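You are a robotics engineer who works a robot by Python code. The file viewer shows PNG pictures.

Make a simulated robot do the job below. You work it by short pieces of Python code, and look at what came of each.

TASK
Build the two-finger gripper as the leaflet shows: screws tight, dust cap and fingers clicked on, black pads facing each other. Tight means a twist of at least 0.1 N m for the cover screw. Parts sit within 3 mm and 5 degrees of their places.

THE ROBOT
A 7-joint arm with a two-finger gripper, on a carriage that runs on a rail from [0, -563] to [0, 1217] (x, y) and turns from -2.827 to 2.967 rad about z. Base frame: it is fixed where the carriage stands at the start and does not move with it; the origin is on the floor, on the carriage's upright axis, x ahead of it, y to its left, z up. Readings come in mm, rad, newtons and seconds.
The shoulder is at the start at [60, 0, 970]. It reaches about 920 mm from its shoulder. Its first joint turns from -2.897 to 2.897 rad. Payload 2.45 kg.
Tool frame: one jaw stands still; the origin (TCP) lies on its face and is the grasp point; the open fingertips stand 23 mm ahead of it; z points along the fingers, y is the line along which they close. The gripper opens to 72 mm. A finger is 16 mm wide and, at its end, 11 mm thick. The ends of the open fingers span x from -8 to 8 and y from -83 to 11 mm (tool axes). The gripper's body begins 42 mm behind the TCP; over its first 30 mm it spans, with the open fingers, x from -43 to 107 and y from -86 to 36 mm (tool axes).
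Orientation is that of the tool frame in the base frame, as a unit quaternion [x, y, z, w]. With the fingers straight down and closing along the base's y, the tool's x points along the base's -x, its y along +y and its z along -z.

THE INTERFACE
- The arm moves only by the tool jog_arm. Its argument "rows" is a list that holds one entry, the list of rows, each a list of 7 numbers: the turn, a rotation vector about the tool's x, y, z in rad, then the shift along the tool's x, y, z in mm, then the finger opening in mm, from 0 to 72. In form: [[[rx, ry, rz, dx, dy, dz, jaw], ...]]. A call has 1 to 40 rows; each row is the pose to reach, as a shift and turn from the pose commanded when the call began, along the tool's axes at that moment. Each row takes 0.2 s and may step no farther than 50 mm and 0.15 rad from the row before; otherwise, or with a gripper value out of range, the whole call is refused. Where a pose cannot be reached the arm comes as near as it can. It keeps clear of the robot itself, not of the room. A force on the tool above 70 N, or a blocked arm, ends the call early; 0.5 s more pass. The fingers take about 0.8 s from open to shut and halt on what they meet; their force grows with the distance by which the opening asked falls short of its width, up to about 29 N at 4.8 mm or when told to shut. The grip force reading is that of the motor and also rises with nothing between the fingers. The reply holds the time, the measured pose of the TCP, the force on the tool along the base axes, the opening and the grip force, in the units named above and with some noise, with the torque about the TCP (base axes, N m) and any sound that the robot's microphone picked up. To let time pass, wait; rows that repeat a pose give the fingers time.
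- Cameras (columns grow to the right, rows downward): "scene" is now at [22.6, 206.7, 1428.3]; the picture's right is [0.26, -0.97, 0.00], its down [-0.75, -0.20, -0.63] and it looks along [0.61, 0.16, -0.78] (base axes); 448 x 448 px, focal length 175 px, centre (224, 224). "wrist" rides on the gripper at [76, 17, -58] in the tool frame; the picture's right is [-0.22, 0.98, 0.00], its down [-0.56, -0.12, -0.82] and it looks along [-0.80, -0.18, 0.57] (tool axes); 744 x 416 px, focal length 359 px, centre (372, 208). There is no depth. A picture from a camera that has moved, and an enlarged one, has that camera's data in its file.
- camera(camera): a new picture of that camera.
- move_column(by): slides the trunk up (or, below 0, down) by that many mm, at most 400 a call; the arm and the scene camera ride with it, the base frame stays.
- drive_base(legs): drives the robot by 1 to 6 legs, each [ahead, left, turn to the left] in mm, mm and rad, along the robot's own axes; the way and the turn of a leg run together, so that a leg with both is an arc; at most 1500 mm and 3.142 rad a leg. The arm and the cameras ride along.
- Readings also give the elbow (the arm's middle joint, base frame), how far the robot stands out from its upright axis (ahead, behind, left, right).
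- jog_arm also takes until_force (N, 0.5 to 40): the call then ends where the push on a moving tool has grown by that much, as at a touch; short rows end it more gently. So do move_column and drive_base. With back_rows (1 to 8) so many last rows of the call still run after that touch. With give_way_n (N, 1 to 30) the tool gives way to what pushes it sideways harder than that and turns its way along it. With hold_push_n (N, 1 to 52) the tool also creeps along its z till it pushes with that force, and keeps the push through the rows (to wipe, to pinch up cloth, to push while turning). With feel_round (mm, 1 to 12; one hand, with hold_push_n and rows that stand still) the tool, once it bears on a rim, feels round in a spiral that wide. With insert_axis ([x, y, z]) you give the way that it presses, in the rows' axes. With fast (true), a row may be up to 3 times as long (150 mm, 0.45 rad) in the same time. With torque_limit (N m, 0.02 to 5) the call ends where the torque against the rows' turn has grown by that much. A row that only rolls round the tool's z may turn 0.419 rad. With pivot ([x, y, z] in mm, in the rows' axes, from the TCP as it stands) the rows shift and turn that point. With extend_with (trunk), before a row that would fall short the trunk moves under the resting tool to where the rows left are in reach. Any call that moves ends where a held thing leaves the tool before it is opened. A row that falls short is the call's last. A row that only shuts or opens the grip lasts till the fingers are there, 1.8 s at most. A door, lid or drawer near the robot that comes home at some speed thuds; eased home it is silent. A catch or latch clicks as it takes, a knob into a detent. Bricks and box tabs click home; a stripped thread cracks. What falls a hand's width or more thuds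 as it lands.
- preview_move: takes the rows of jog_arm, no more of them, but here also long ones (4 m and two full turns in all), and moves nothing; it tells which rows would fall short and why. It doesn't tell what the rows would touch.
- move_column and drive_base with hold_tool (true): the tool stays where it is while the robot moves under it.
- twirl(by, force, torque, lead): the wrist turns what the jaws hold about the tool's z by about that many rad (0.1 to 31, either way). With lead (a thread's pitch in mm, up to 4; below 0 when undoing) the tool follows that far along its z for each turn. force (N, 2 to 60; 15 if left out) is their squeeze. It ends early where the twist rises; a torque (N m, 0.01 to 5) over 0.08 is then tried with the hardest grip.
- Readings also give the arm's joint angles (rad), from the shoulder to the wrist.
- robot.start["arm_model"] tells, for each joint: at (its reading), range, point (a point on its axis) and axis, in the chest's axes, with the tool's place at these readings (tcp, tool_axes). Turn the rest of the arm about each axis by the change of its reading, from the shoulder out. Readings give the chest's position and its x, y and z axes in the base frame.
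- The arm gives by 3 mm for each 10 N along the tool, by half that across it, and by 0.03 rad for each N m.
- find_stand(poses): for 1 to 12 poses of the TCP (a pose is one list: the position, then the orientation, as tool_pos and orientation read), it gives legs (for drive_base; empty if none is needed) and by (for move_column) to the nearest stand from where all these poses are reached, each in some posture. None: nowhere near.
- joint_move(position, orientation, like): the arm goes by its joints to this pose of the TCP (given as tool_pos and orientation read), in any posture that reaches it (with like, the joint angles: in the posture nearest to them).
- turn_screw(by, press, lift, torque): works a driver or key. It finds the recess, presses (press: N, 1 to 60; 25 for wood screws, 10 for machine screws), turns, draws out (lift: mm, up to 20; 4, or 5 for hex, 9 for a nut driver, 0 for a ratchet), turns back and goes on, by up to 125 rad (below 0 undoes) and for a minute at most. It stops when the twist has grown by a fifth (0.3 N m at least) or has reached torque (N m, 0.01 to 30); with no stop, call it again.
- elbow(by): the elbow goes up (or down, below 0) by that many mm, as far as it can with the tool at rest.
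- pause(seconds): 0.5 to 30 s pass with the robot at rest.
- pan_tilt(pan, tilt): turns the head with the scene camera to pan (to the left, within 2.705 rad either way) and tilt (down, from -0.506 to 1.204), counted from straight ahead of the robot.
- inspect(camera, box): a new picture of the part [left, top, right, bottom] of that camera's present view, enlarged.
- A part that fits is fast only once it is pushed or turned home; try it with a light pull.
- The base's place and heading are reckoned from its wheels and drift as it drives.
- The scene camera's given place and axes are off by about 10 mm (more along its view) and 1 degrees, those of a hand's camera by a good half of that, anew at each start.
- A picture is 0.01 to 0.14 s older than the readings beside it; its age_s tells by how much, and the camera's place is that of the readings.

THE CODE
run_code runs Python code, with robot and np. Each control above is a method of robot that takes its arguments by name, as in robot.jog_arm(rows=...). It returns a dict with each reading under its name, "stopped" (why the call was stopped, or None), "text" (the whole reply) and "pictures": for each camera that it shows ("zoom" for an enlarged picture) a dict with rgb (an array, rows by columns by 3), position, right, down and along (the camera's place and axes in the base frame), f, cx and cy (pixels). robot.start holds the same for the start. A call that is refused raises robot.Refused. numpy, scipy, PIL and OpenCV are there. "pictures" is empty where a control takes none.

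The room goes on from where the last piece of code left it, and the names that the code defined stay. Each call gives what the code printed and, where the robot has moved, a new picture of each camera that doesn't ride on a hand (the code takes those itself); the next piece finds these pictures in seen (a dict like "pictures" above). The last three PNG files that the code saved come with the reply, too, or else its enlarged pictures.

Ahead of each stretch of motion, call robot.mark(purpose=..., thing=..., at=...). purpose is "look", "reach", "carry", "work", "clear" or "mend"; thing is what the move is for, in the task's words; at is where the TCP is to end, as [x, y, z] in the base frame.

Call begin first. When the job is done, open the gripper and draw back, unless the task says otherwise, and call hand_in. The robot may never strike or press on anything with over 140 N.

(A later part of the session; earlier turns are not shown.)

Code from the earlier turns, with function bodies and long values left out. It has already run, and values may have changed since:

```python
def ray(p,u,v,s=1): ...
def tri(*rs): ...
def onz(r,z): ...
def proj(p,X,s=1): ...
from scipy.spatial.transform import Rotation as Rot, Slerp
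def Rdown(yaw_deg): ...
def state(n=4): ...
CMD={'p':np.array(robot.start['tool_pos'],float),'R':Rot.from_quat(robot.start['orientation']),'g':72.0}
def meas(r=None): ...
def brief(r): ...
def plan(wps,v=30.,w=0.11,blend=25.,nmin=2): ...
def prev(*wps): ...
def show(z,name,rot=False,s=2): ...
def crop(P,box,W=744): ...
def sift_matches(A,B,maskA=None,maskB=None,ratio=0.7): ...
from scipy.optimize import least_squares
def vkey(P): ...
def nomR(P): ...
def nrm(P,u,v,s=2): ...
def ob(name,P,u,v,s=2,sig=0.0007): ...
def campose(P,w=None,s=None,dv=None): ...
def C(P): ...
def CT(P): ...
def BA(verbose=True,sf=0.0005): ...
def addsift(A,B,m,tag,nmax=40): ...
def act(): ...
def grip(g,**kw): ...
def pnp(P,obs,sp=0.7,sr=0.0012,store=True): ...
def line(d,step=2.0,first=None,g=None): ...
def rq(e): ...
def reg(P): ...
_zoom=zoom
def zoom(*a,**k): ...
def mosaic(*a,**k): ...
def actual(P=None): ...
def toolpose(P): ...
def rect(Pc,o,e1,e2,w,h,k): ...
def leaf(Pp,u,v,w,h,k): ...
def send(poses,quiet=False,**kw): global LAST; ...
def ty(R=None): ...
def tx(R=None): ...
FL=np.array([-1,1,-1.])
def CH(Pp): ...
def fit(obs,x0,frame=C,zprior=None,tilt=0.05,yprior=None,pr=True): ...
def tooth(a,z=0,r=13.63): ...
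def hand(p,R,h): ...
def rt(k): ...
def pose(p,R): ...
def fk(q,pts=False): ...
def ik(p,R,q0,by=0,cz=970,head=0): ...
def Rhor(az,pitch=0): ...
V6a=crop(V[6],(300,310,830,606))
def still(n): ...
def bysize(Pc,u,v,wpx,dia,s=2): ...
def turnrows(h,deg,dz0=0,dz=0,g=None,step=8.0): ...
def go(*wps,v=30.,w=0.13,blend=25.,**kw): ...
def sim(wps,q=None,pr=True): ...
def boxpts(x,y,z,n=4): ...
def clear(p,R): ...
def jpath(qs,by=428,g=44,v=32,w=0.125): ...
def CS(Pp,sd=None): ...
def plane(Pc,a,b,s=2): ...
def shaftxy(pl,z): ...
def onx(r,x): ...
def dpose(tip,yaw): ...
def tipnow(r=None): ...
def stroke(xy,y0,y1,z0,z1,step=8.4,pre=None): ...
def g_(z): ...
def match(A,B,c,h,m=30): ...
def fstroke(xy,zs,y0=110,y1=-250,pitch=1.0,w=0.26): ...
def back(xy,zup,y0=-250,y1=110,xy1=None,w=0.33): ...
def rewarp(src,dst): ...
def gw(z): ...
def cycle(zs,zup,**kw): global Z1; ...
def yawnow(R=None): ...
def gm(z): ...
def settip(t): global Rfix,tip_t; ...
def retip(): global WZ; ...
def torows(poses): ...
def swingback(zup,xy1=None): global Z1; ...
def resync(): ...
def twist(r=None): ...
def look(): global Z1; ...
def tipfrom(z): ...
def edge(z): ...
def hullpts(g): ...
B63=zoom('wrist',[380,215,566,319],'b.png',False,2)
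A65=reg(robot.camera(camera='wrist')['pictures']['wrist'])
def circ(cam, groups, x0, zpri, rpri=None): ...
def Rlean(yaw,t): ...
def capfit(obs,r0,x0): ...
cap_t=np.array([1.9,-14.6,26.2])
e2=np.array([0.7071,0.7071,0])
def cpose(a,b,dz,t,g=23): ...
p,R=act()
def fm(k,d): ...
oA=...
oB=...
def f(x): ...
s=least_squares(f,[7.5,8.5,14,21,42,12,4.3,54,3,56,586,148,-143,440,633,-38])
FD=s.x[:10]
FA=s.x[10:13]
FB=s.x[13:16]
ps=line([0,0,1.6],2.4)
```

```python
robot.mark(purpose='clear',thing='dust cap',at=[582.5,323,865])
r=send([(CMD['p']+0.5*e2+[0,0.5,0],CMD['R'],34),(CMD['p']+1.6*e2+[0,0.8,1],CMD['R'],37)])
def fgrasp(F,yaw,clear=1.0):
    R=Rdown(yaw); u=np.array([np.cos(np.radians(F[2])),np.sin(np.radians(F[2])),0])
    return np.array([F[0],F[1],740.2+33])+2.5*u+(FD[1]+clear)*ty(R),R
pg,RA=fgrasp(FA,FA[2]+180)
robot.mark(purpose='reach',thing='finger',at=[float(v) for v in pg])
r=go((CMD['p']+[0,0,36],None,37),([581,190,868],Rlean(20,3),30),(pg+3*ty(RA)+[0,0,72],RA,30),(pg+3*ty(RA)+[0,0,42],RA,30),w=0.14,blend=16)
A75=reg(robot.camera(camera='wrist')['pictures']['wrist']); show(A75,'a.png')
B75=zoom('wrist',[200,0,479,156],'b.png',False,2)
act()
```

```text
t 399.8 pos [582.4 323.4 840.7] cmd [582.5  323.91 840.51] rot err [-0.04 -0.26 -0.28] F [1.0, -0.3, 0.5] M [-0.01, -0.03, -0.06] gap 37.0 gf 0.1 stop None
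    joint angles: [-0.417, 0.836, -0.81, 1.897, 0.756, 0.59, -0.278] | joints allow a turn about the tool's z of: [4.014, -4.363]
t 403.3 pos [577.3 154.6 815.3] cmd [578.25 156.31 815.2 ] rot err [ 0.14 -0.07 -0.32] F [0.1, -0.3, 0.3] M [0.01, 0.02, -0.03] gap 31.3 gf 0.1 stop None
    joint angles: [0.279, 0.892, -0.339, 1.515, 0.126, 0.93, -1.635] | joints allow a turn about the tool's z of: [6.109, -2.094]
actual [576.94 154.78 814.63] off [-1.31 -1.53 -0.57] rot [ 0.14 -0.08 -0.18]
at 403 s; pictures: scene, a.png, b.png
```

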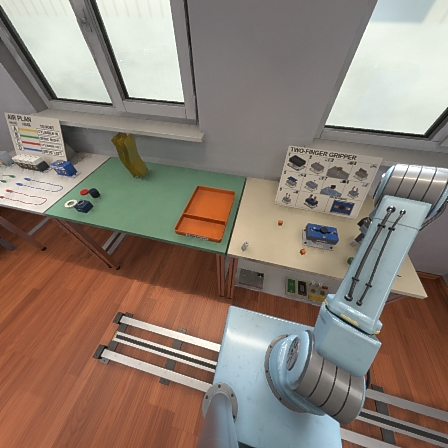

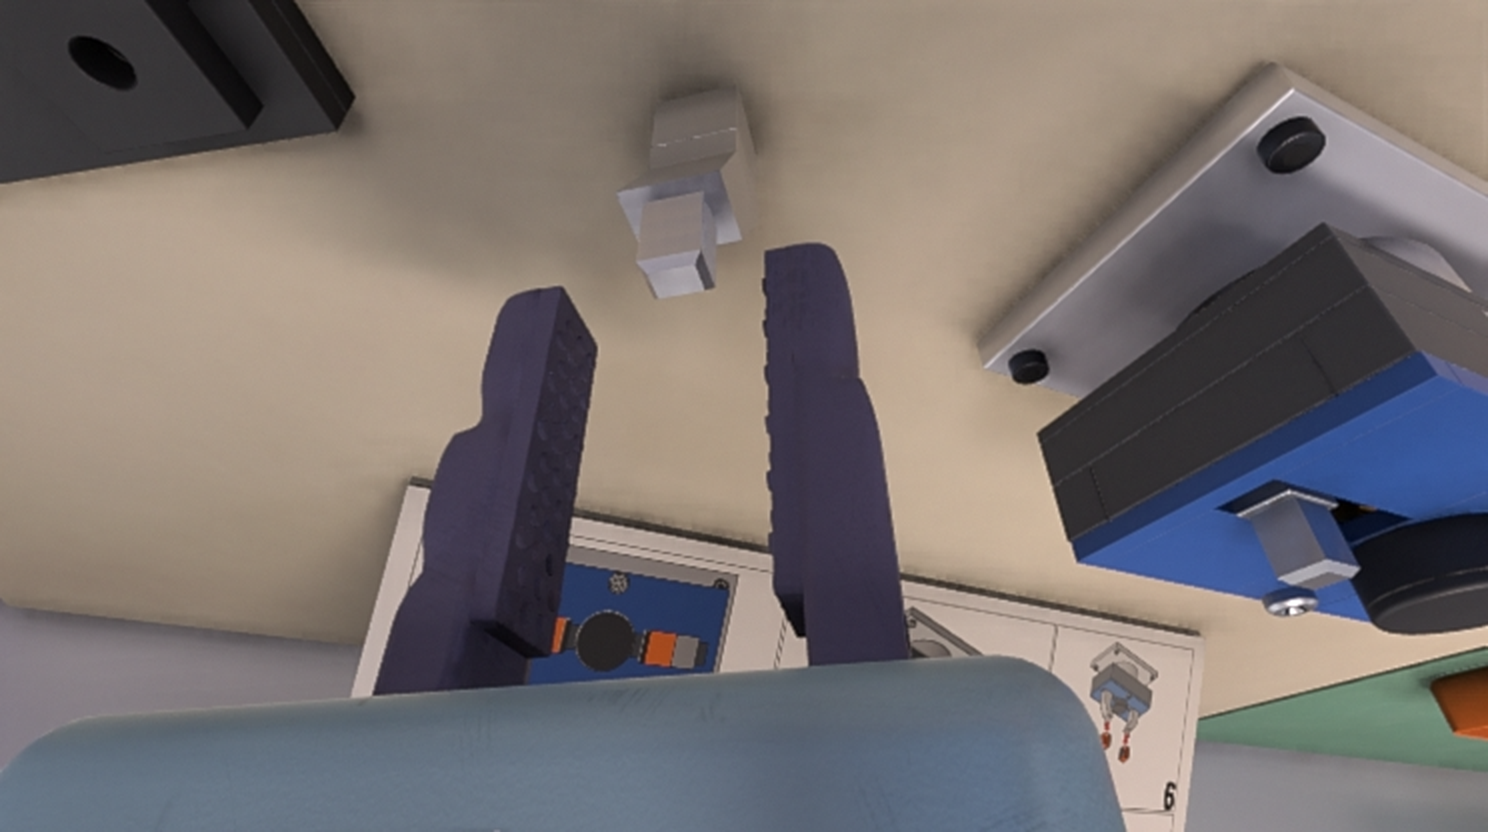

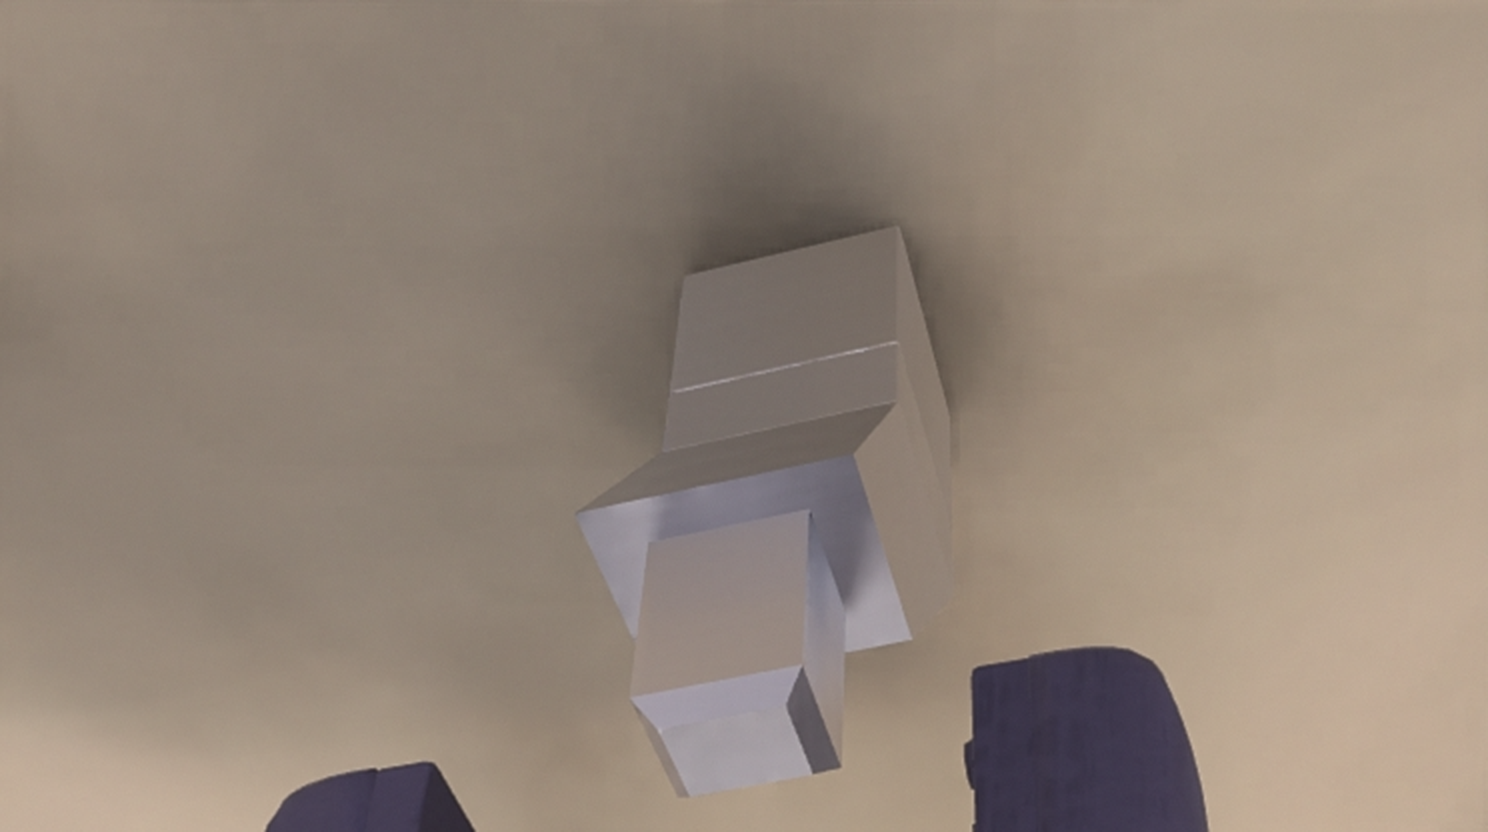

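```python
p,R=pnp(A75,[((530.3,242.1,748.2),A75,1294,87),((620.3,242.1,748.2),A75,982,368),((611.25,244.85,809.7),A75,1078,562),((539.25,244.85,809.7),A75,1437,373),((605.27,306.9,814.6),A75,1293,607)])
oA2=[(k,B75,u,v) for k,u,v in [(('b',1,1),685,275),(('b',1,-1),899,226),(('b',-1,-1),950,410),(('m',1,1),672,391),(('m',1,-1),898,343),(('k',1,1),664,451),(('k',1,-1),897,402),(('s',1,1),576,514),(('s',1,-1),853,455),(('s',-1,-1),912,639),(('u',1,1),650,543),(('u',1,-1),810,510),(('c',1,1),631,698),(('c',1,-1),803,665),(('c',-1,-1),841,767),(('t',1,1),660,730),(('t',1,-1),786,706),(('t',-1,-1),812,774),(('t',-1,1),689,797)]]
def fm(k,d):
    a,b,z1,z2,z3,e,s,z4,t,z5,a2=d
    lv,i,j=k
    return {'b':(i*a,j*b,0),'m':(i*a,j*b,z1),'k':(i*a,j*b,z2),'s':(e+i*a2,j*b,z3),'u':(e+i*s,j*s,z3),'c':(e+i*s,j*s,z4),'t':(e+i*t,j*t,z5)}[lv]
def f(x):
    out=[]
    for ob,q in ((oA[:-2],x[11:14]),(oB,x[14:17]),(oA2,x[17:20])):
        for k,Pp,u,v in ob:
            X=np.array([q[0],q[1],740.2])+Rot.from_euler('z',q[2],degrees=True).apply(fm(k,x[:11])); o,d=ray(C(Pp),u,v,2); out+=list(np.cross(X-o,d))
    return out
s=least_squares(f,[*FD[:10],7.5,*FA,*FB,*FA]); FD=s.x[:11]; FA=s.x[17:20]; FB=s.x[14:17]
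print(FD,s.x[11:14],FA,FB,np.sqrt(np.mean(s.fun**2)))
pg,RA=fgrasp(FA,FA[2]+180,0.8); print(pg,p,pg-p,(RA*R.inv()).as_rotvec(degrees=True))
```

```text
pnp dv [-0.07 -0.97  0.68] [0.22 0.07 0.15] res [ 0.41 -1.1   2.62 -1.5  -3.42 -2.78 -2.47  1.09  4.63  4.06]
[ 8.33  8.33 14.85 21.79 41.8  11.83  4.39 55.24  3.19 56.79  7.  ] [ 587.21  147.79 -143.92] [ 586.83  145.96 -142.62] [444.22 635.18 -47.71] 0.2142052061012188
[579.3 151.7 773.2] [576.87 153.8  815.32] [  2.43  -2.1  -42.12] [-0.36  0.    1.45]
at 403 s; pictures: none, as the robot has not moved
```

```python
RA=Rot.from_euler('z',1.1,degrees=True)*CMD['R']
pc=CMD['p']+[2.43,-2.1,-42.1]
r=go((pc+[0,0,20]+1.0*ty(RA),RA,27),(pc,RA,27),v=18,blend=8)
r=grip(10.5+2)
B76=zoom('wrist',[200,70,479,226],'b.png',False,2)
A76=zoom('wrist',[200,150,479,306],'a.png',False,2)
act()
```

```text
t 404.6 pos [577.9 152.6 773.5] cmd [580.68 154.21 773.1 ] rot err [ 0.25 -0.04 -0.08] F [0.2, 0.2, -0.4] M [0.0, 0.02, -0.01] gap 28.5 gf 0.0 stop None
    joint angles: [0.286, 0.972, -0.33, 1.501, 0.187, 0.86, -1.667] | joints allow a turn about the tool's z of: [6.109, -2.094]
t 405.6 pos [577.9 152.5 773.3] cmd [580.68 154.21 773.1 ] rot err [ 0.25 -0.04 -0.08] F [0.6, 0.5, 0.7] M [0.02, 0.03, 0.0] gap 16.5 gf 25.6 stop None
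    mean force: [0.23, -0.09, 0.1] | joint angles: [0.286, 0.972, -0.33, 1.501, 0.188, 0.859, -1.667] | joints allow a turn about the tool's z of: [6.109, -2.094]
actual [578.87 152.67 773.07] off [-1.82 -1.54 -0.03] rot [ 0.16 -0.01  0.01]
at 406 s; pictures: scene, b.png, a.png
```

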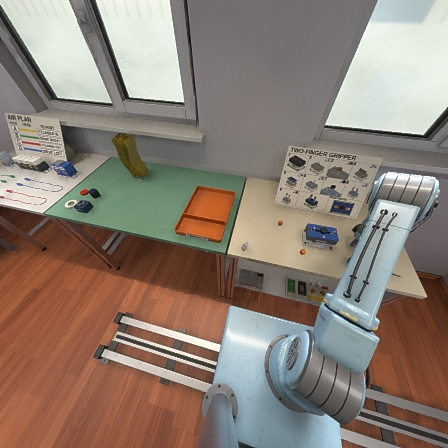

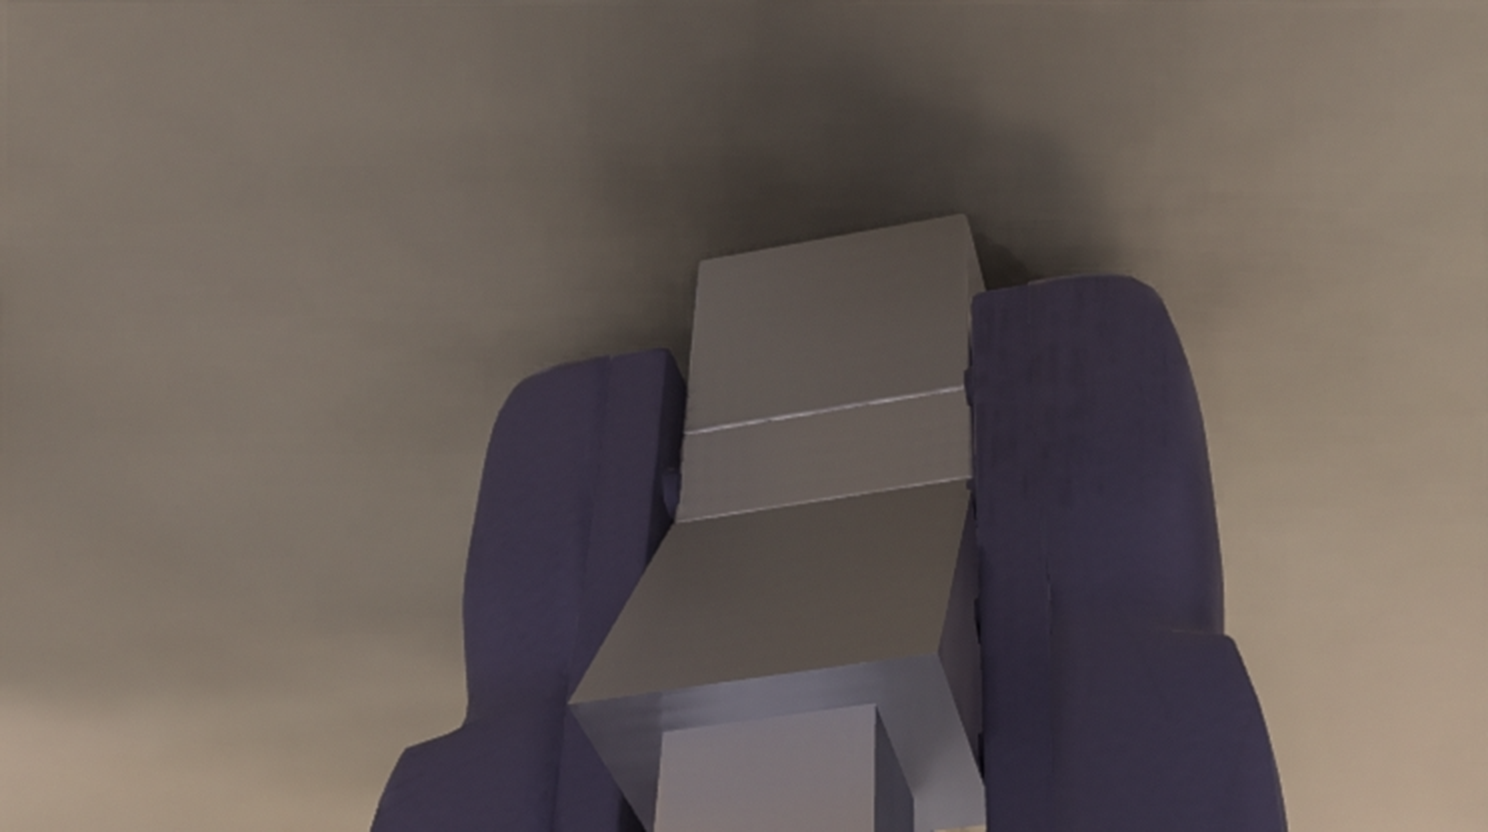

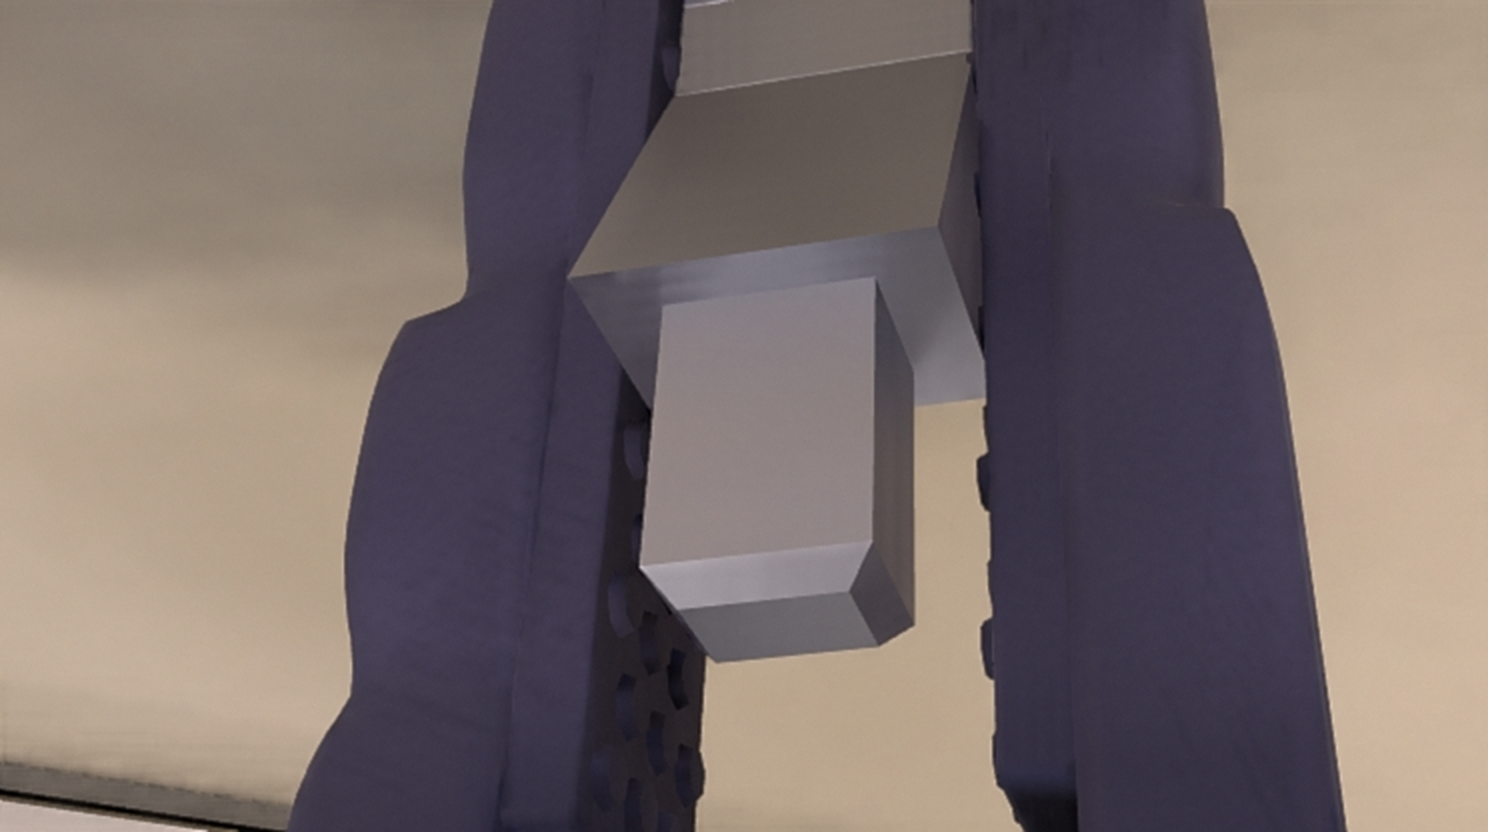

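```python
oH=[(fm(k,FD),Pp,u,v) for k,Pp,u,v in [(('b',1,1),B76,699,261),(('b',1,-1),B76,966,213),(('m',1,1),B76,685,434),(('k',1,1),B76,677,522),(('k',1,-1),B76,971,478),(('s',1,1),B76,568,705),(('s',1,-1),B76,938,653),(('u',1,1),B76,663,732),(('u',1,-1),B76,876,704),(('c',1,1),A76,641,567),(('c',1,-1),A76,872,541),(('c',-1,-1),A76,915,625),(('t',1,1),A76,680,610),(('t',1,-1),A76,850,592),(('t',-1,-1),A76,879,646),(('t',-1,1),A76,717,662)]]
xh=fit(oH,[2.5,-8.3,-33,180],frame=CH,zprior=(-33,0.7),tilt=0.5)
POSTA=np.array([575.5,264.0,825.9]); R9=Rdown(-90)
ph=POSTA+[0,0,11]-R9.apply(xh[:3]*FL)+[1,1,0]
robot.mark(purpose='carry',thing='finger',at=[float(v) for v in ph+[0,0,-25]])
r=go((CMD['p']+[0,0,35],None,None),(CMD['p']+[0,15,100],Rdown(-10),None),(ph+[0,-8,10],Rdown(-86),None),(ph,R9,None),blend=16,w=0.14)
A77=reg(robot.camera(camera='wrist')['pictures']['wrist']); show(A77,'a.png')
B77=zoom('wrist',[262,40,448,144],'b.png',False,2)
act()
```

```text
fit [  2.11  -8.37 -31.89 179.53  -0.36  -0.3 ] sd [0.12 0.08 0.14 0.23 0.08 0.14] res [0.8  1.1  1.31 1.25 0.99 2.45 0.83 7.2  6.79 6.77 5.85 6.2  4.36 6.   6.44 9.35]
t 410.1 pos [583.7 267.5 869.9] cmd [584.87 267.11 868.79] rot err [ 0.16 -0.16  0.16] F [0.3, -0.1, -0.2] M [0.02, -0.01, -0.01] gap 16.5 gf 25.6 stop None
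    joint angles: [-0.307, 0.974, -1.03, 1.655, 0.583, 1.271, 0.199] | joints allow a turn about the tool's z of: [3.84, -4.538]
actual [583.49 267.75 869.1 ] off [-1.38  0.63  0.3 ] rot [ 0.09 -0.2   0.13]
at 410 s; pictures: scene, a.png, b.png
```

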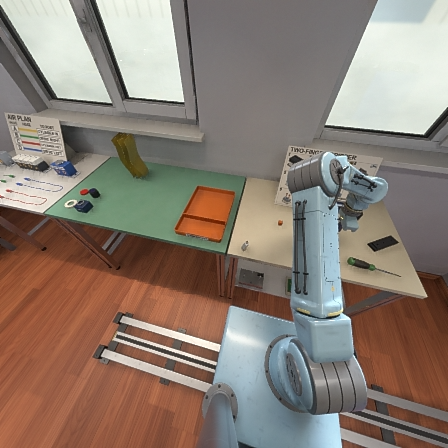

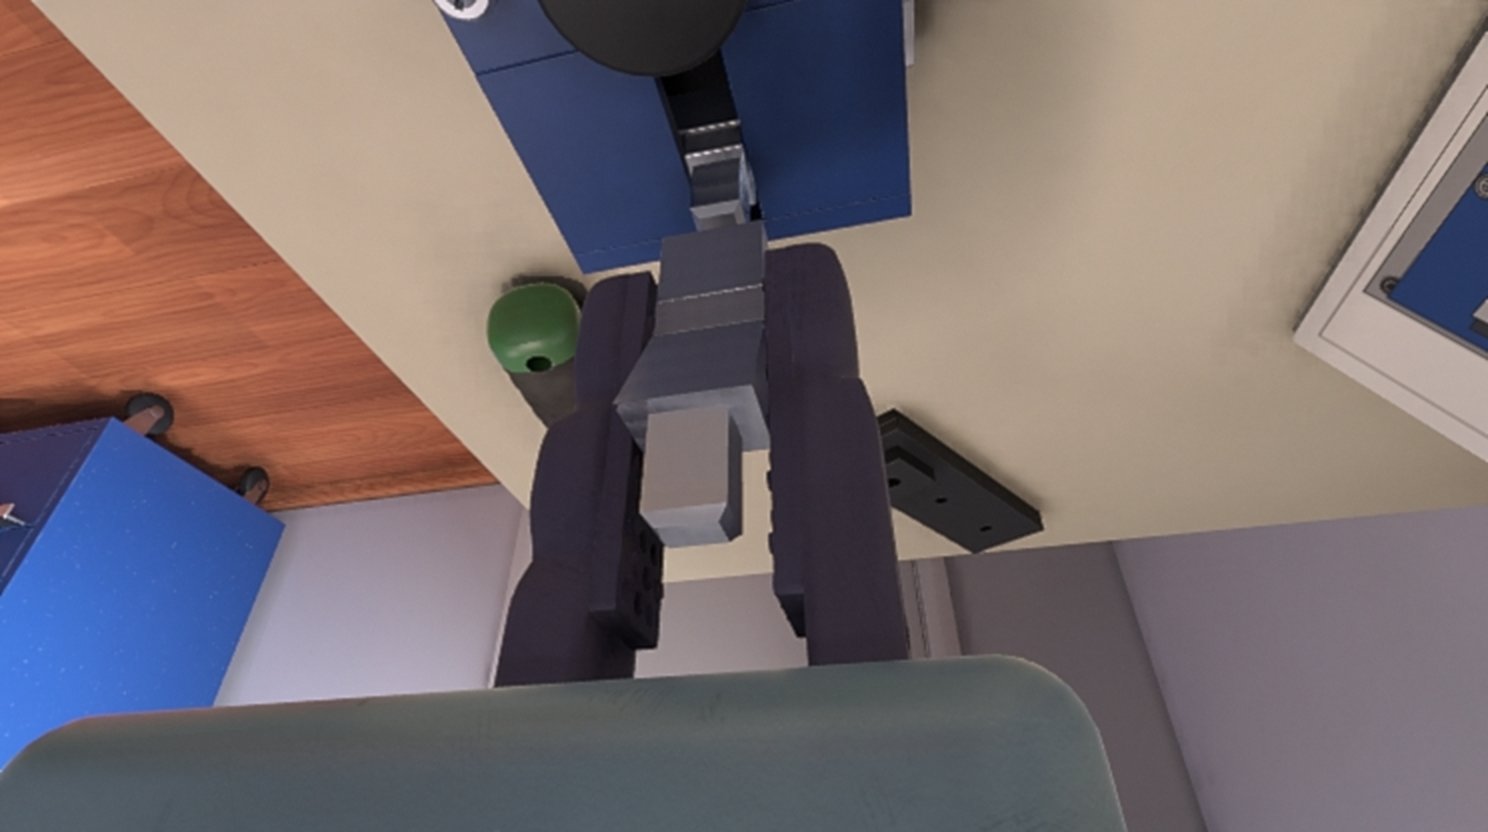

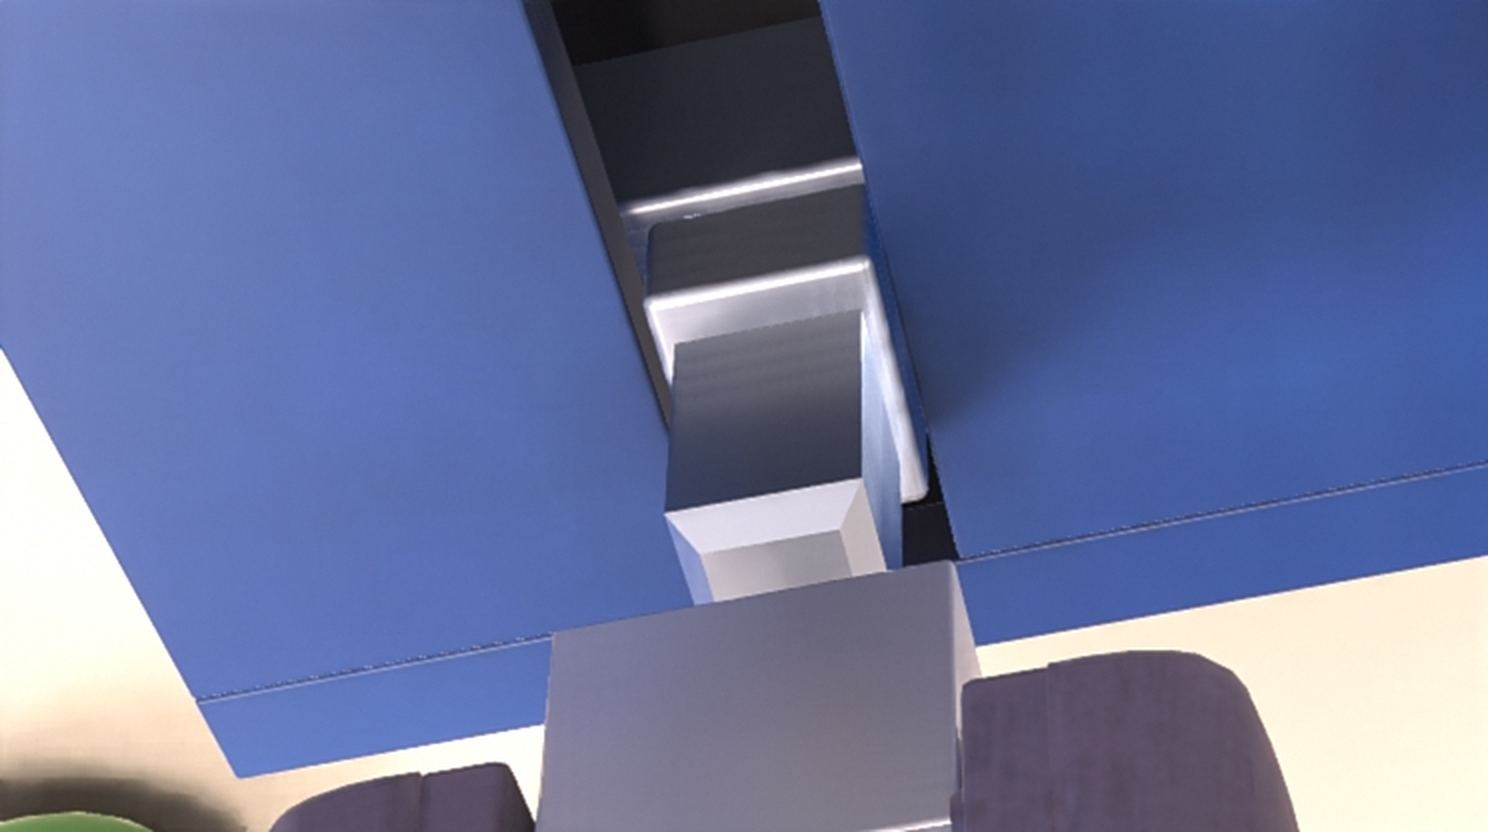

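```python
kH=[(('b',1,1),B76,699,261),(('b',1,-1),B76,966,213),(('m',1,1),B76,685,434),(('k',1,1),B76,677,522),(('k',1,-1),B76,971,478),(('s',1,1),B76,568,705),(('s',1,-1),B76,938,653),(('u',1,1),B76,663,732),(('u',1,-1),B76,876,704),(('c',1,1),A76,641,567),(('c',1,-1),A76,872,541),(('c',-1,-1),A76,915,625),(('t',1,1),A76,680,610),(('t',1,-1),A76,850,592),(('t',-1,-1),A76,879,646),(('t',-1,1),A76,717,662)]
def f(x):
    out=[]
    for ob,q,fr in ((oA[:-2],x[11:15],C),(oB,x[15:19],C),(oA2,x[19:23],C),(kH,x[23:27],CH)):
        Rq=Rot.from_euler('z',q[3],degrees=True)
        if fr is CH: Rq=Rot.from_euler('xy',x[27:29],degrees=True)*Rq
        for k,Pp,u,v in ob:
            X=q[:3]+Rq.apply(fm(k,x[:11])); o,d=ray(fr(Pp),u,v,2); out+=list(np.cross(X-o,d))
    out+=[(x[13]-740.2)*0.1,(x[17]-740.2)*0.1,(x[21]-740.2)*0.15,(x[25]+33)*0.15,x[27]*0.2,x[28]*0.2]
    return out
s=least_squares(f,[*FD,587,148,740.2,-144,444,635,740.2,-48,587,146,740.2,-143,2,-8.3,-32,180,0,0]); X_=s.x
print(X_[:11]);print(X_[11:27].reshape(4,4),X_[27:],np.sqrt(np.mean(s.fun**2)))
print(np.linalg.norm(s.fun[:-6].reshape(-1,3),axis=1).round(2))
p,R=pnp(A77,[((539.25,244.85,809.7),B77,238,778),((611.25,244.85,809.7),A77,912,215),((539.25,292.85,809.7),A77,476,74),((545.23,306.8,814.6),A77,466,1)])
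print(p)
st=[((-1,1,-14.6),B77,675,343),((1,1,-14.6),B77,862,310),((-1,1,-1.5),B77,665,515),((1,1,-1.5),B77,863,479)]
st=[((m[0]*X_[6],m[1]*X_[6],m[2]),Pp,u,v) for m,Pp,u,v in st]+[((-X_[8],X_[8],0),B77,701,553),((X_[8],X_[8],0),B77,840,529)]
xs=fit(st[2:],[575,264,826,0],zprior=(825.9,0.2)); xs2=fit(st,[575,264,826,0])
print('finger bottom',hand(p,R,X_[23:26]))
```

```text
[ 8.27  8.27 14.73 21.62 41.6  11.84  4.44 54.89  3.22 56.37  6.97]
[[ 585.3   147.67  741.27 -144.04]
 [ 444.68  635.56  740.85  -47.91]
 [ 586.03  145.7   741.5  -142.69]
 [   1.63   -8.21  -31.34  179.52]] [-0.31 -0.2 ] 0.2130667601432908
[0.26 0.19 0.24 0.26 0.19 0.18 0.24 0.25 0.21 0.35 0.21 0.41 0.18 0.52 0.16 0.7  0.3  0.1  0.16 0.16 0.11 0.09 0.28 0.17 0.08 0.17 0.06 0.09 0.5  0.61 0.53
 0.36 0.53 0.5  0.4  0.49 0.5  0.5  0.11 0.22 0.36 0.15 0.16 0.13 0.12 0.1  0.03 0.12 0.51 0.61 0.49 0.52 0.56 0.47 0.5  0.56 0.93 0.08 0.1  0.11 0.1  0.11
 0.17 0.03 0.51 0.52 0.43 0.41 0.49 0.32 0.46 0.47 0.73]
pnp dv [1.12 0.28 1.05] [-0.08 -0.1  -0.06] res [ 5.08  0.44 -3.32  4.25  4.96  1.41 -5.14 -4.52]
[584.61 268.03 870.15]
fit [575.36 263.95 825.93  -0.65   0.     0.  ] sd [0.11 0.17 0.2  1.13 0.05 0.05] res [1.24 1.02 0.13 0.27]
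fit [575.26 263.68 825.69  -0.98  -0.01   0.  ] sd [0.23 0.75 1.02 0.89 0.05 0.05] res [1.6  1.55 1.29 1.54 0.36 0.55]
finger bottom [576.57 266.4  838.76]
at 410 s; pictures: none, as the robot has not moved
```

```python
def fm(k,d):
    a,b,z1,z2,z3,e,s,z4,t,z5,a2,e2_,sv,b2=d
    lv,i,j=k
    return {'b':(i*a,j*b,0),'m':(i*a,j*b,z1),'k':(i*a,j*b,z2),'s':(e+i*a2,j*b2,z3),'u':(e2_+i*s,j*sv,z3),'c':(e2_+i*s,j*sv,z4),'t':(e2_+i*t,j*(sv-s+t),z5)}[lv]
N=14
def f(x):
    out=[]
    for ob,q,fr in ((oA[:-2],x[N:N+4],C),(oB,x[N+4:N+8],C),(oA2,x[N+8:N+12],C),(kH,x[N+12:N+16],CH)):
        Rq=Rot.from_euler('z',q[3],degrees=True)
        if fr is CH: Rq=Rot.from_euler('xy',x[-2:],degrees=True)*Rq
        for k,Pp,u,v in ob:
            X=q[:3]+Rq.apply(fm(k,x[:N])); o,d=ray(fr(Pp),u,v,2); out+=list(np.cross(X-o,d))
    out+=[(x[N+2]-740.2)*0.1,(x[N+6]-740.2)*0.1,(x[N+10]-740.2)*0.15,(x[N+14]+33)*0.15,x[-2]*0.2,x[-1]*0.2]
    return out
s=least_squares(f,[*FD[:11],11.8,4.4,8.3,587,148,740.2,-144,444,635,740.2,-48,587,146,740.2,-143,2,-8.3,-32,180,0,0]); X_=s.x
print(X_[:N]);print(X_[N:-2].reshape(4,4),X_[-2:],np.sqrt(np.mean(s.fun**2)))
print(np.linalg.norm(s.fun[:-6].reshape(-1,3),axis=1).round(2))
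print('finger bottom',hand(p,R,X_[N+12:N+15]))
```

```text
[ 8.3   8.34 14.82 21.74 41.81 11.9   3.99 55.23  2.72 56.74  6.98 11.92  4.93  8.45]
[[ 586.82  147.82  740.43 -142.96]
 [ 443.87  634.99  739.94  -47.97]
 [ 586.82  145.92  740.24 -142.58]
 [   2.55   -8.38  -32.43  179.9 ]] [-0.13  0.01] 0.07033508366404842
[0.14 0.19 0.13 0.13 0.06 0.21 0.26 0.15 0.12 0.06 0.09 0.01 0.03 0.08 0.06 0.05 0.1  0.07 0.19 0.15 0.11 0.08 0.27 0.14 0.02 0.1  0.04 0.03 0.17 0.09 0.04
 0.16 0.08 0.07 0.14 0.04 0.09 0.13 0.16 0.24 0.32 0.19 0.18 0.14 0.11 0.05 0.09 0.08 0.02 0.1  0.1  0.02 0.12 0.02 0.06 0.18 0.25 0.08 0.1  0.06 0.08 0.06
 0.07 0.03 0.11 0.07 0.07 0.01 0.05 0.07 0.06 0.06 0.08]
finger bottom [576.4  265.48 837.68]
at 410 s; pictures: none, as the robot has not moved
```

```python
FD=X_[:N].copy(); FB=np.array([443.9,635.0,-48.0]); fh=X_[N+12:N+15].copy()
q=[onz(ray(C(Pp),u,v,2),809.7) for Pp,u,v in [(B77,238,778),(A77,912,215),(A77,476,74),(B77,196,701),(B77,960,559),(B77,521,0),(B77,818,0)]]
print(np.array(q), np.linalg.norm(q[0]-q[1]))
print([onz(ray(C(B77),u,v,2),824.4) for u,v in [(665,515),(863,479)]],[onz(ray(C(B77),u,v,2),811.2) for u,v in [(675,343),(862,310)]])
```

```text
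[[538.48 245.12 809.7 ]
 [611.76 245.55 809.7 ]
 [538.74 293.15 809.7 ]
 [538.48 250.99 809.7 ]
 [581.38 251.2  809.7 ]
 [568.53 285.33 809.7 ]
 [581.21 282.47 809.7 ]] 73.28024422197618
[array([570.79, 268.43, 824.4 ]), array([579.98, 268.36, 824.4 ])] [array([570.72, 268.13, 811.2 ]), array([579.89, 267.91, 811.2 ])]
at 410 s; pictures: none, as the robot has not moved
```

```python
z0=CMD['p'][2]
robot.mark(purpose='work',thing='finger',at=[float(v) for v in CMD['p']+[-0.6,-0.3,-24.7]])
r=send(line([0,0,-21],2.6,first=[-0.6,-0.3,-4.5]),until_force=9)
print('down',z0-CMD['p'][2])
B78=zoom('wrist',[232,50,511,206],'b.png',False,2); p,R=act(); print(hand(p,R,fh))
```

```text
t 412.4 pos [583.8 267.9 844.3] cmd [584.27 266.81 843.29] rot err [ 0.  0. -0.] F [0.1, 0.7, 2.9] M [-0.04, 0.07, -0.01] gap 16.5 gf 25.9 stop None
    joint angles: [-0.297, 1.007, -1.004, 1.665, 0.632, 1.227, 0.194] | joints allow a turn about the tool's z of: [3.84, -4.538] | heard: snap
down 25.5
actual [583.89 267.88 844.06] off [-0.38  1.07  0.77] rot [-0.01 -0.01  0.02]
[575.52 265.32 811.64]
at 412 s; pictures: scene, b.png
```

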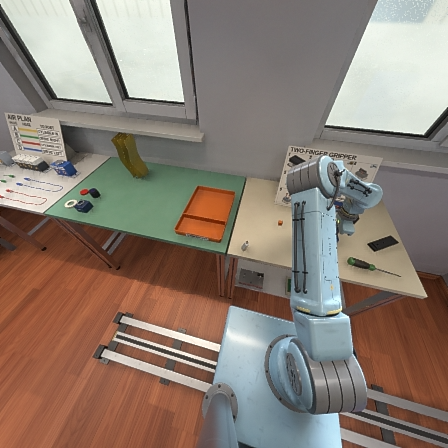

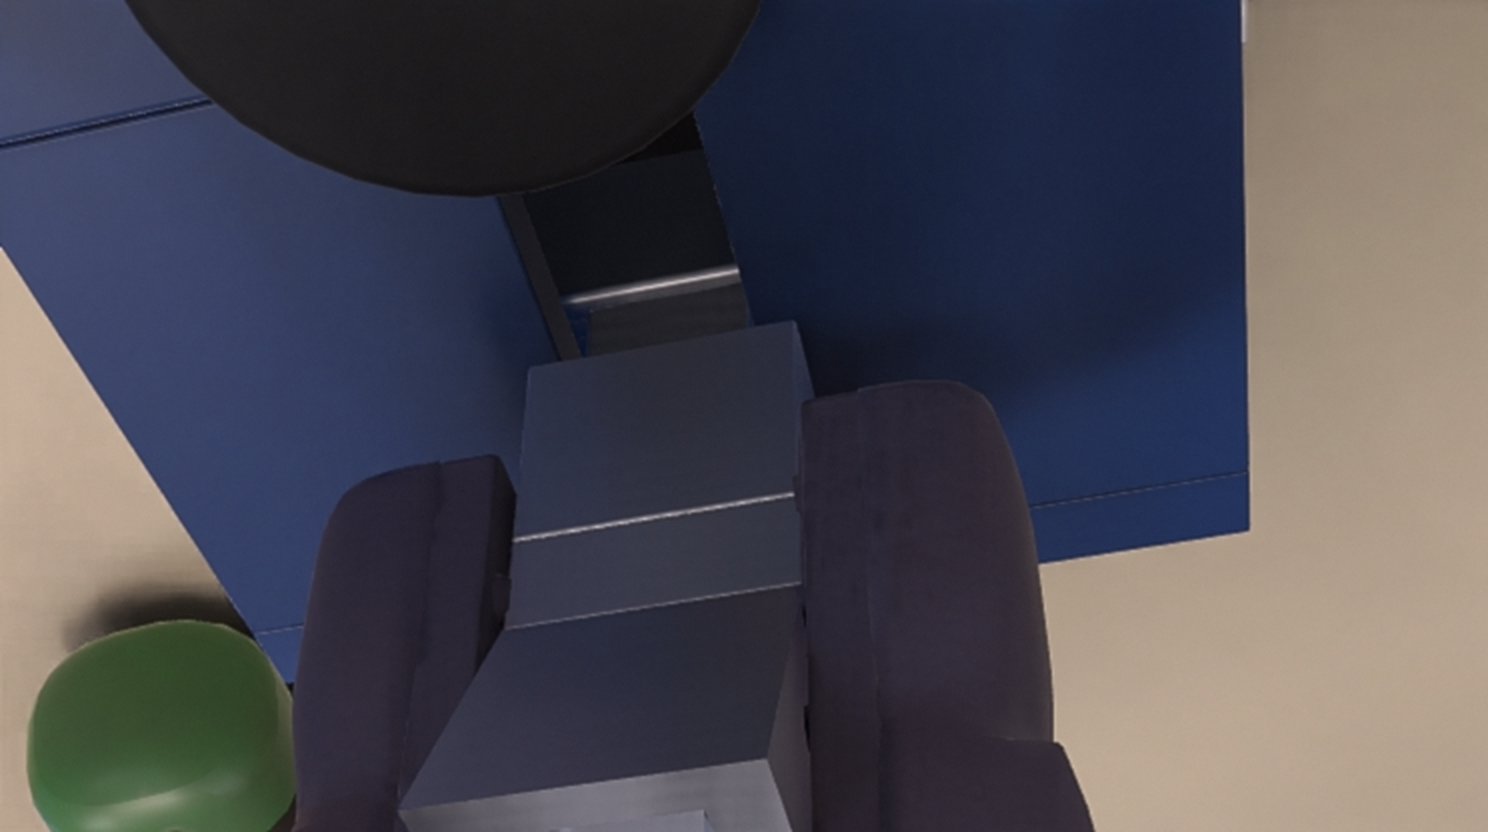

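```python
ps=line([0,0,2.6],1.5); r=send(ps+ps[-1:])
B79=zoom('wrist',[232,50,511,206],'b.png',False,2)
print(match(gw(B78),gw(B79),(1220,490),(60,60)),match(gw(B78),gw(B79),(660,290),(60,25)),match(gw(B78),gw(B79),(640,540),(100,40)))
```

```text
t 413.0 pos [583.7 267.9 844.3] cmd [584.27 266.81 845.89] rot err [ 0.  0. -0.] F [-0.1, -0.1, 0.5] M [-0.01, 0.05, -0.03] gap 16.5 gf 26.3 stop None
    joint angles: [-0.297, 1.005, -1.004, 1.667, 0.632, 1.225, 0.194] | joints allow a turn about the tool's z of: [3.84, -4.538]
(array([ 0.21, -0.7 ]), np.float32(0.9993533)) (array([-0.05, -0.02]), np.float32(0.99958026)) (array([-0.05, -0.01]), np.float32(0.99900895))
at 413 s; pictures: scene, b.png
```

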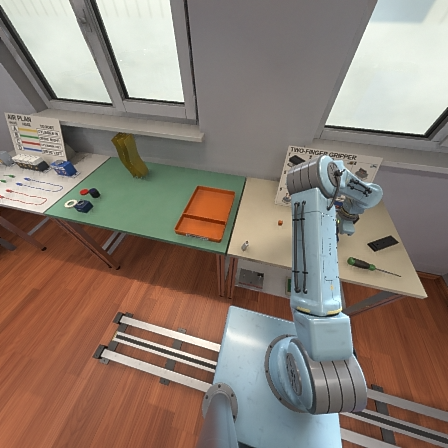

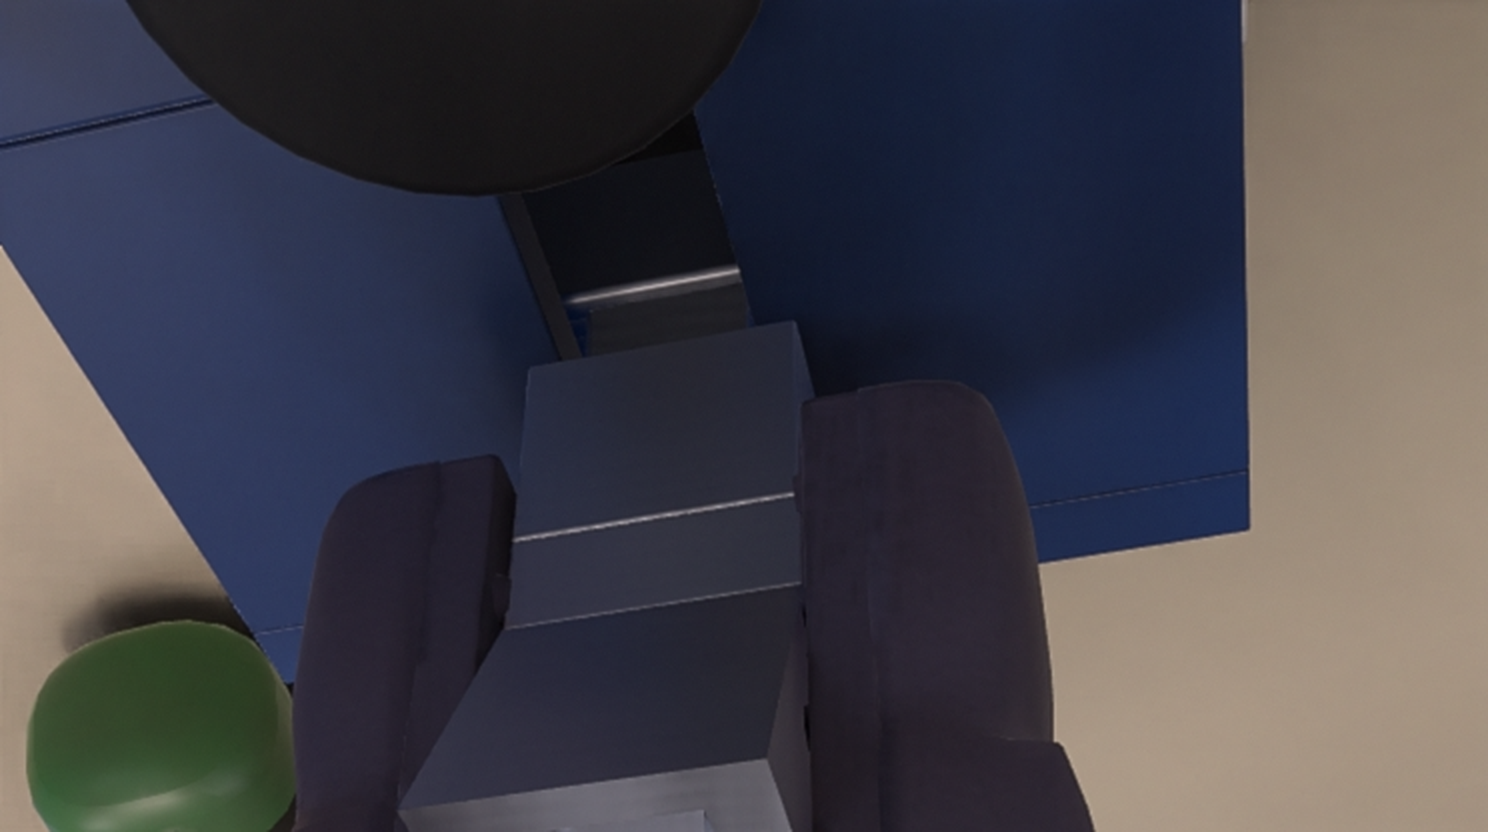

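```python
ps=line([0,0,2.0],2.5); r=send(ps+ps[-1:]*2)
B79=zoom('wrist',[232,50,511,206],'b.png',False,2)
print(match(gw(B78),gw(B79),(1220,490),(60,60)),match(gw(B78),gw(B79),(660,290),(60,25)),match(gw(B78),gw(B79),(640,540),(100,40)))
pg,RB_=fgrasp(FB,FB[2])
prev((CMD['p']+[2,0,58],None,28),(pg+3*ty(RB_)+[0,0,90],RB_,30),(pg,RB_,30))
```

```text
t 413.7 pos [583.7 267.9 844.8] cmd [584.27 266.81 847.89] rot err [ 0.   -0.16  0.16] F [-0.4, 0.2, -6.1] M [-0.01, -0.04, -0.01] gap 16.5 gf 25.5 stop None
    mean force: [0.61, -0.42, -4.68] | joint angles: [-0.297, 1.004, -1.004, 1.669, 0.632, 1.225, 0.194] | joints allow a turn about the tool's z of: [3.84, -4.538]
(array([-1.99, -5.63]), np.float32(0.99914587)) (array([-0.48, -0.07]), np.float32(0.9983479)) (array([-0.03, -0.01]), np.float32(0.9988636))
every row is in reach
at 414 s; pictures: scene, b.png
```

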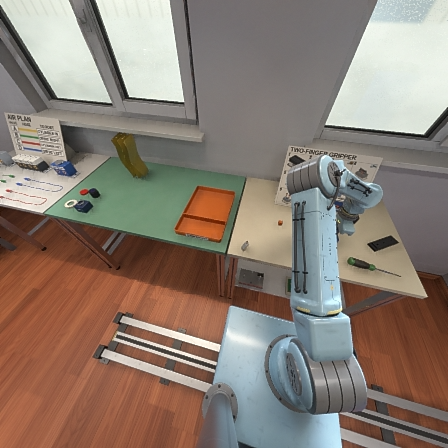

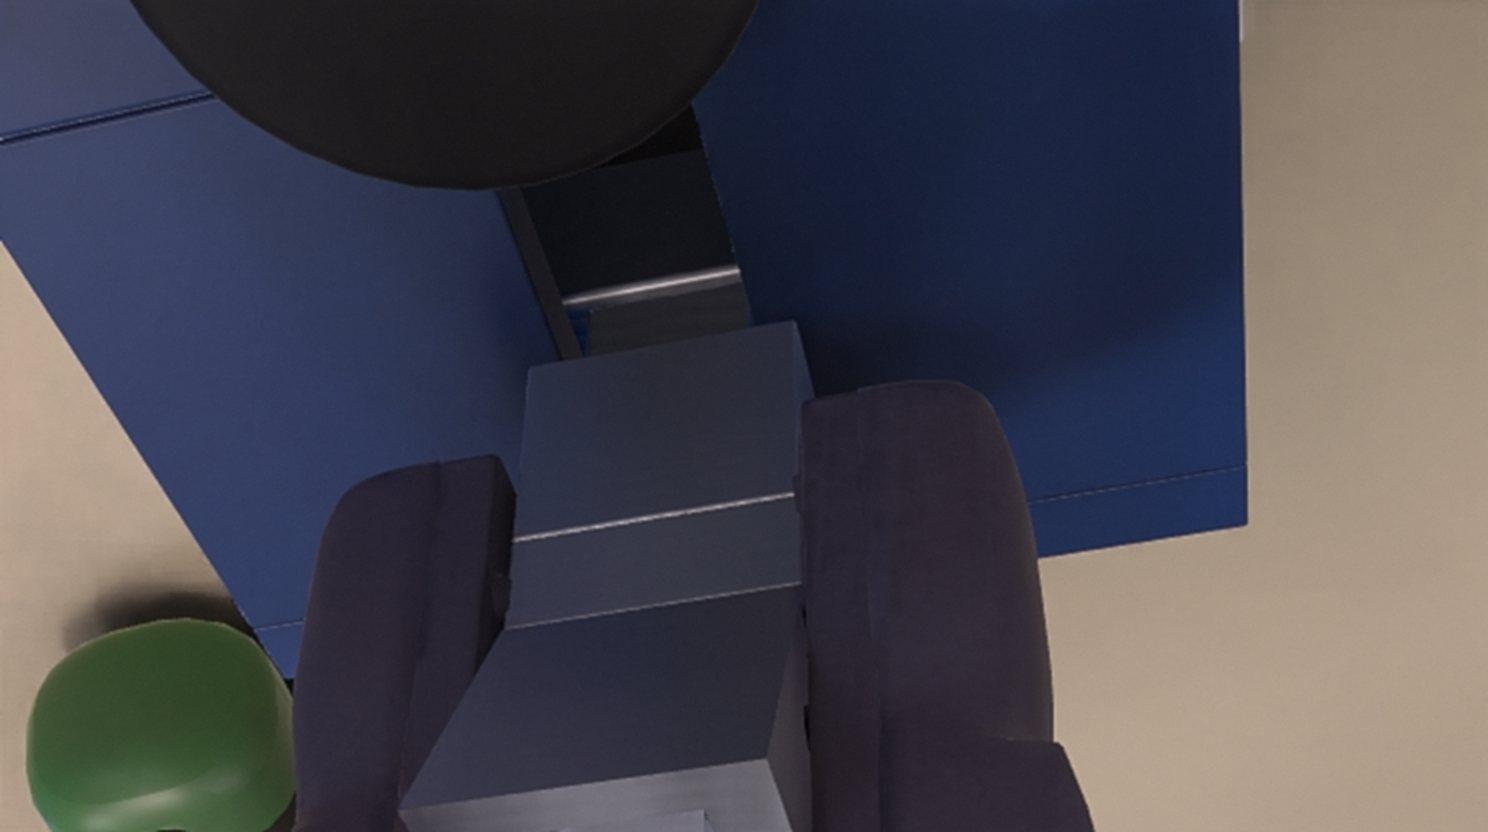

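```python
robot.mark(purpose='clear',thing='finger',at=[586.5,267,903])
r=send([(CMD['p']+[0.3,0,-1],CMD['R'],21),(CMD['p']+[1.8,0,0],CMD['R'],28)])
robot.mark(purpose='reach',thing='finger',at=[float(v) for v in pg])
r=go((CMD['p']+[0.5,0,62],None,28),([560,340,908],Rdown(-82),28),(pg+3*ty(RB_)+[0,0,76],RB_,28),(pg+3*ty(RB_)+[0,0,42],RB_,28),v=40,blend=16)
A80=reg(robot.camera(camera='wrist')['pictures']['wrist']); show(A80,'a.png')
B80=zoom('wrist',[200,30,510,203],'b.png',False,2)
act()
S21=_zoom('scene',[305,212,345,252],'c.png',False,2)
```

```text
t 414.4 pos [585.9 266.1 848.2] cmd [586.07 266.81 847.89] rot err [ 0.   -0.16 -0.  ] F [0.8, -0.1, -0.3] M [0.03, 0.0, -0.01] gap 28.8 gf 0.1 stop None
    joint angles: [-0.297, 1.004, -1.005, 1.658, 0.625, 1.234, 0.199] | joints allow a turn about the tool's z of: [3.84, -4.538]
t 417.9 pos [453.3 640.8 813.9] cmd [454.75 641.4  815.2 ] rot err [ 0.01 -0.26 -0.01] F [0.4, 0.1, 0.2] M [0.0, 0.01, 0.04] gap 28.8 gf 0.1 stop None
    joint angles: [-1.131, 0.853, -0.881, 2.059, 0.798, 0.867, 0.188] | joints allow a turn about the tool's z of: [4.014, -5.061]
actual [453.53 641.51 814.29] off [-1.21  0.11 -0.91] rot [-0.01 -0.23  0.04]
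at 418 s; pictures: scene, a.png, b.png, c.png
```

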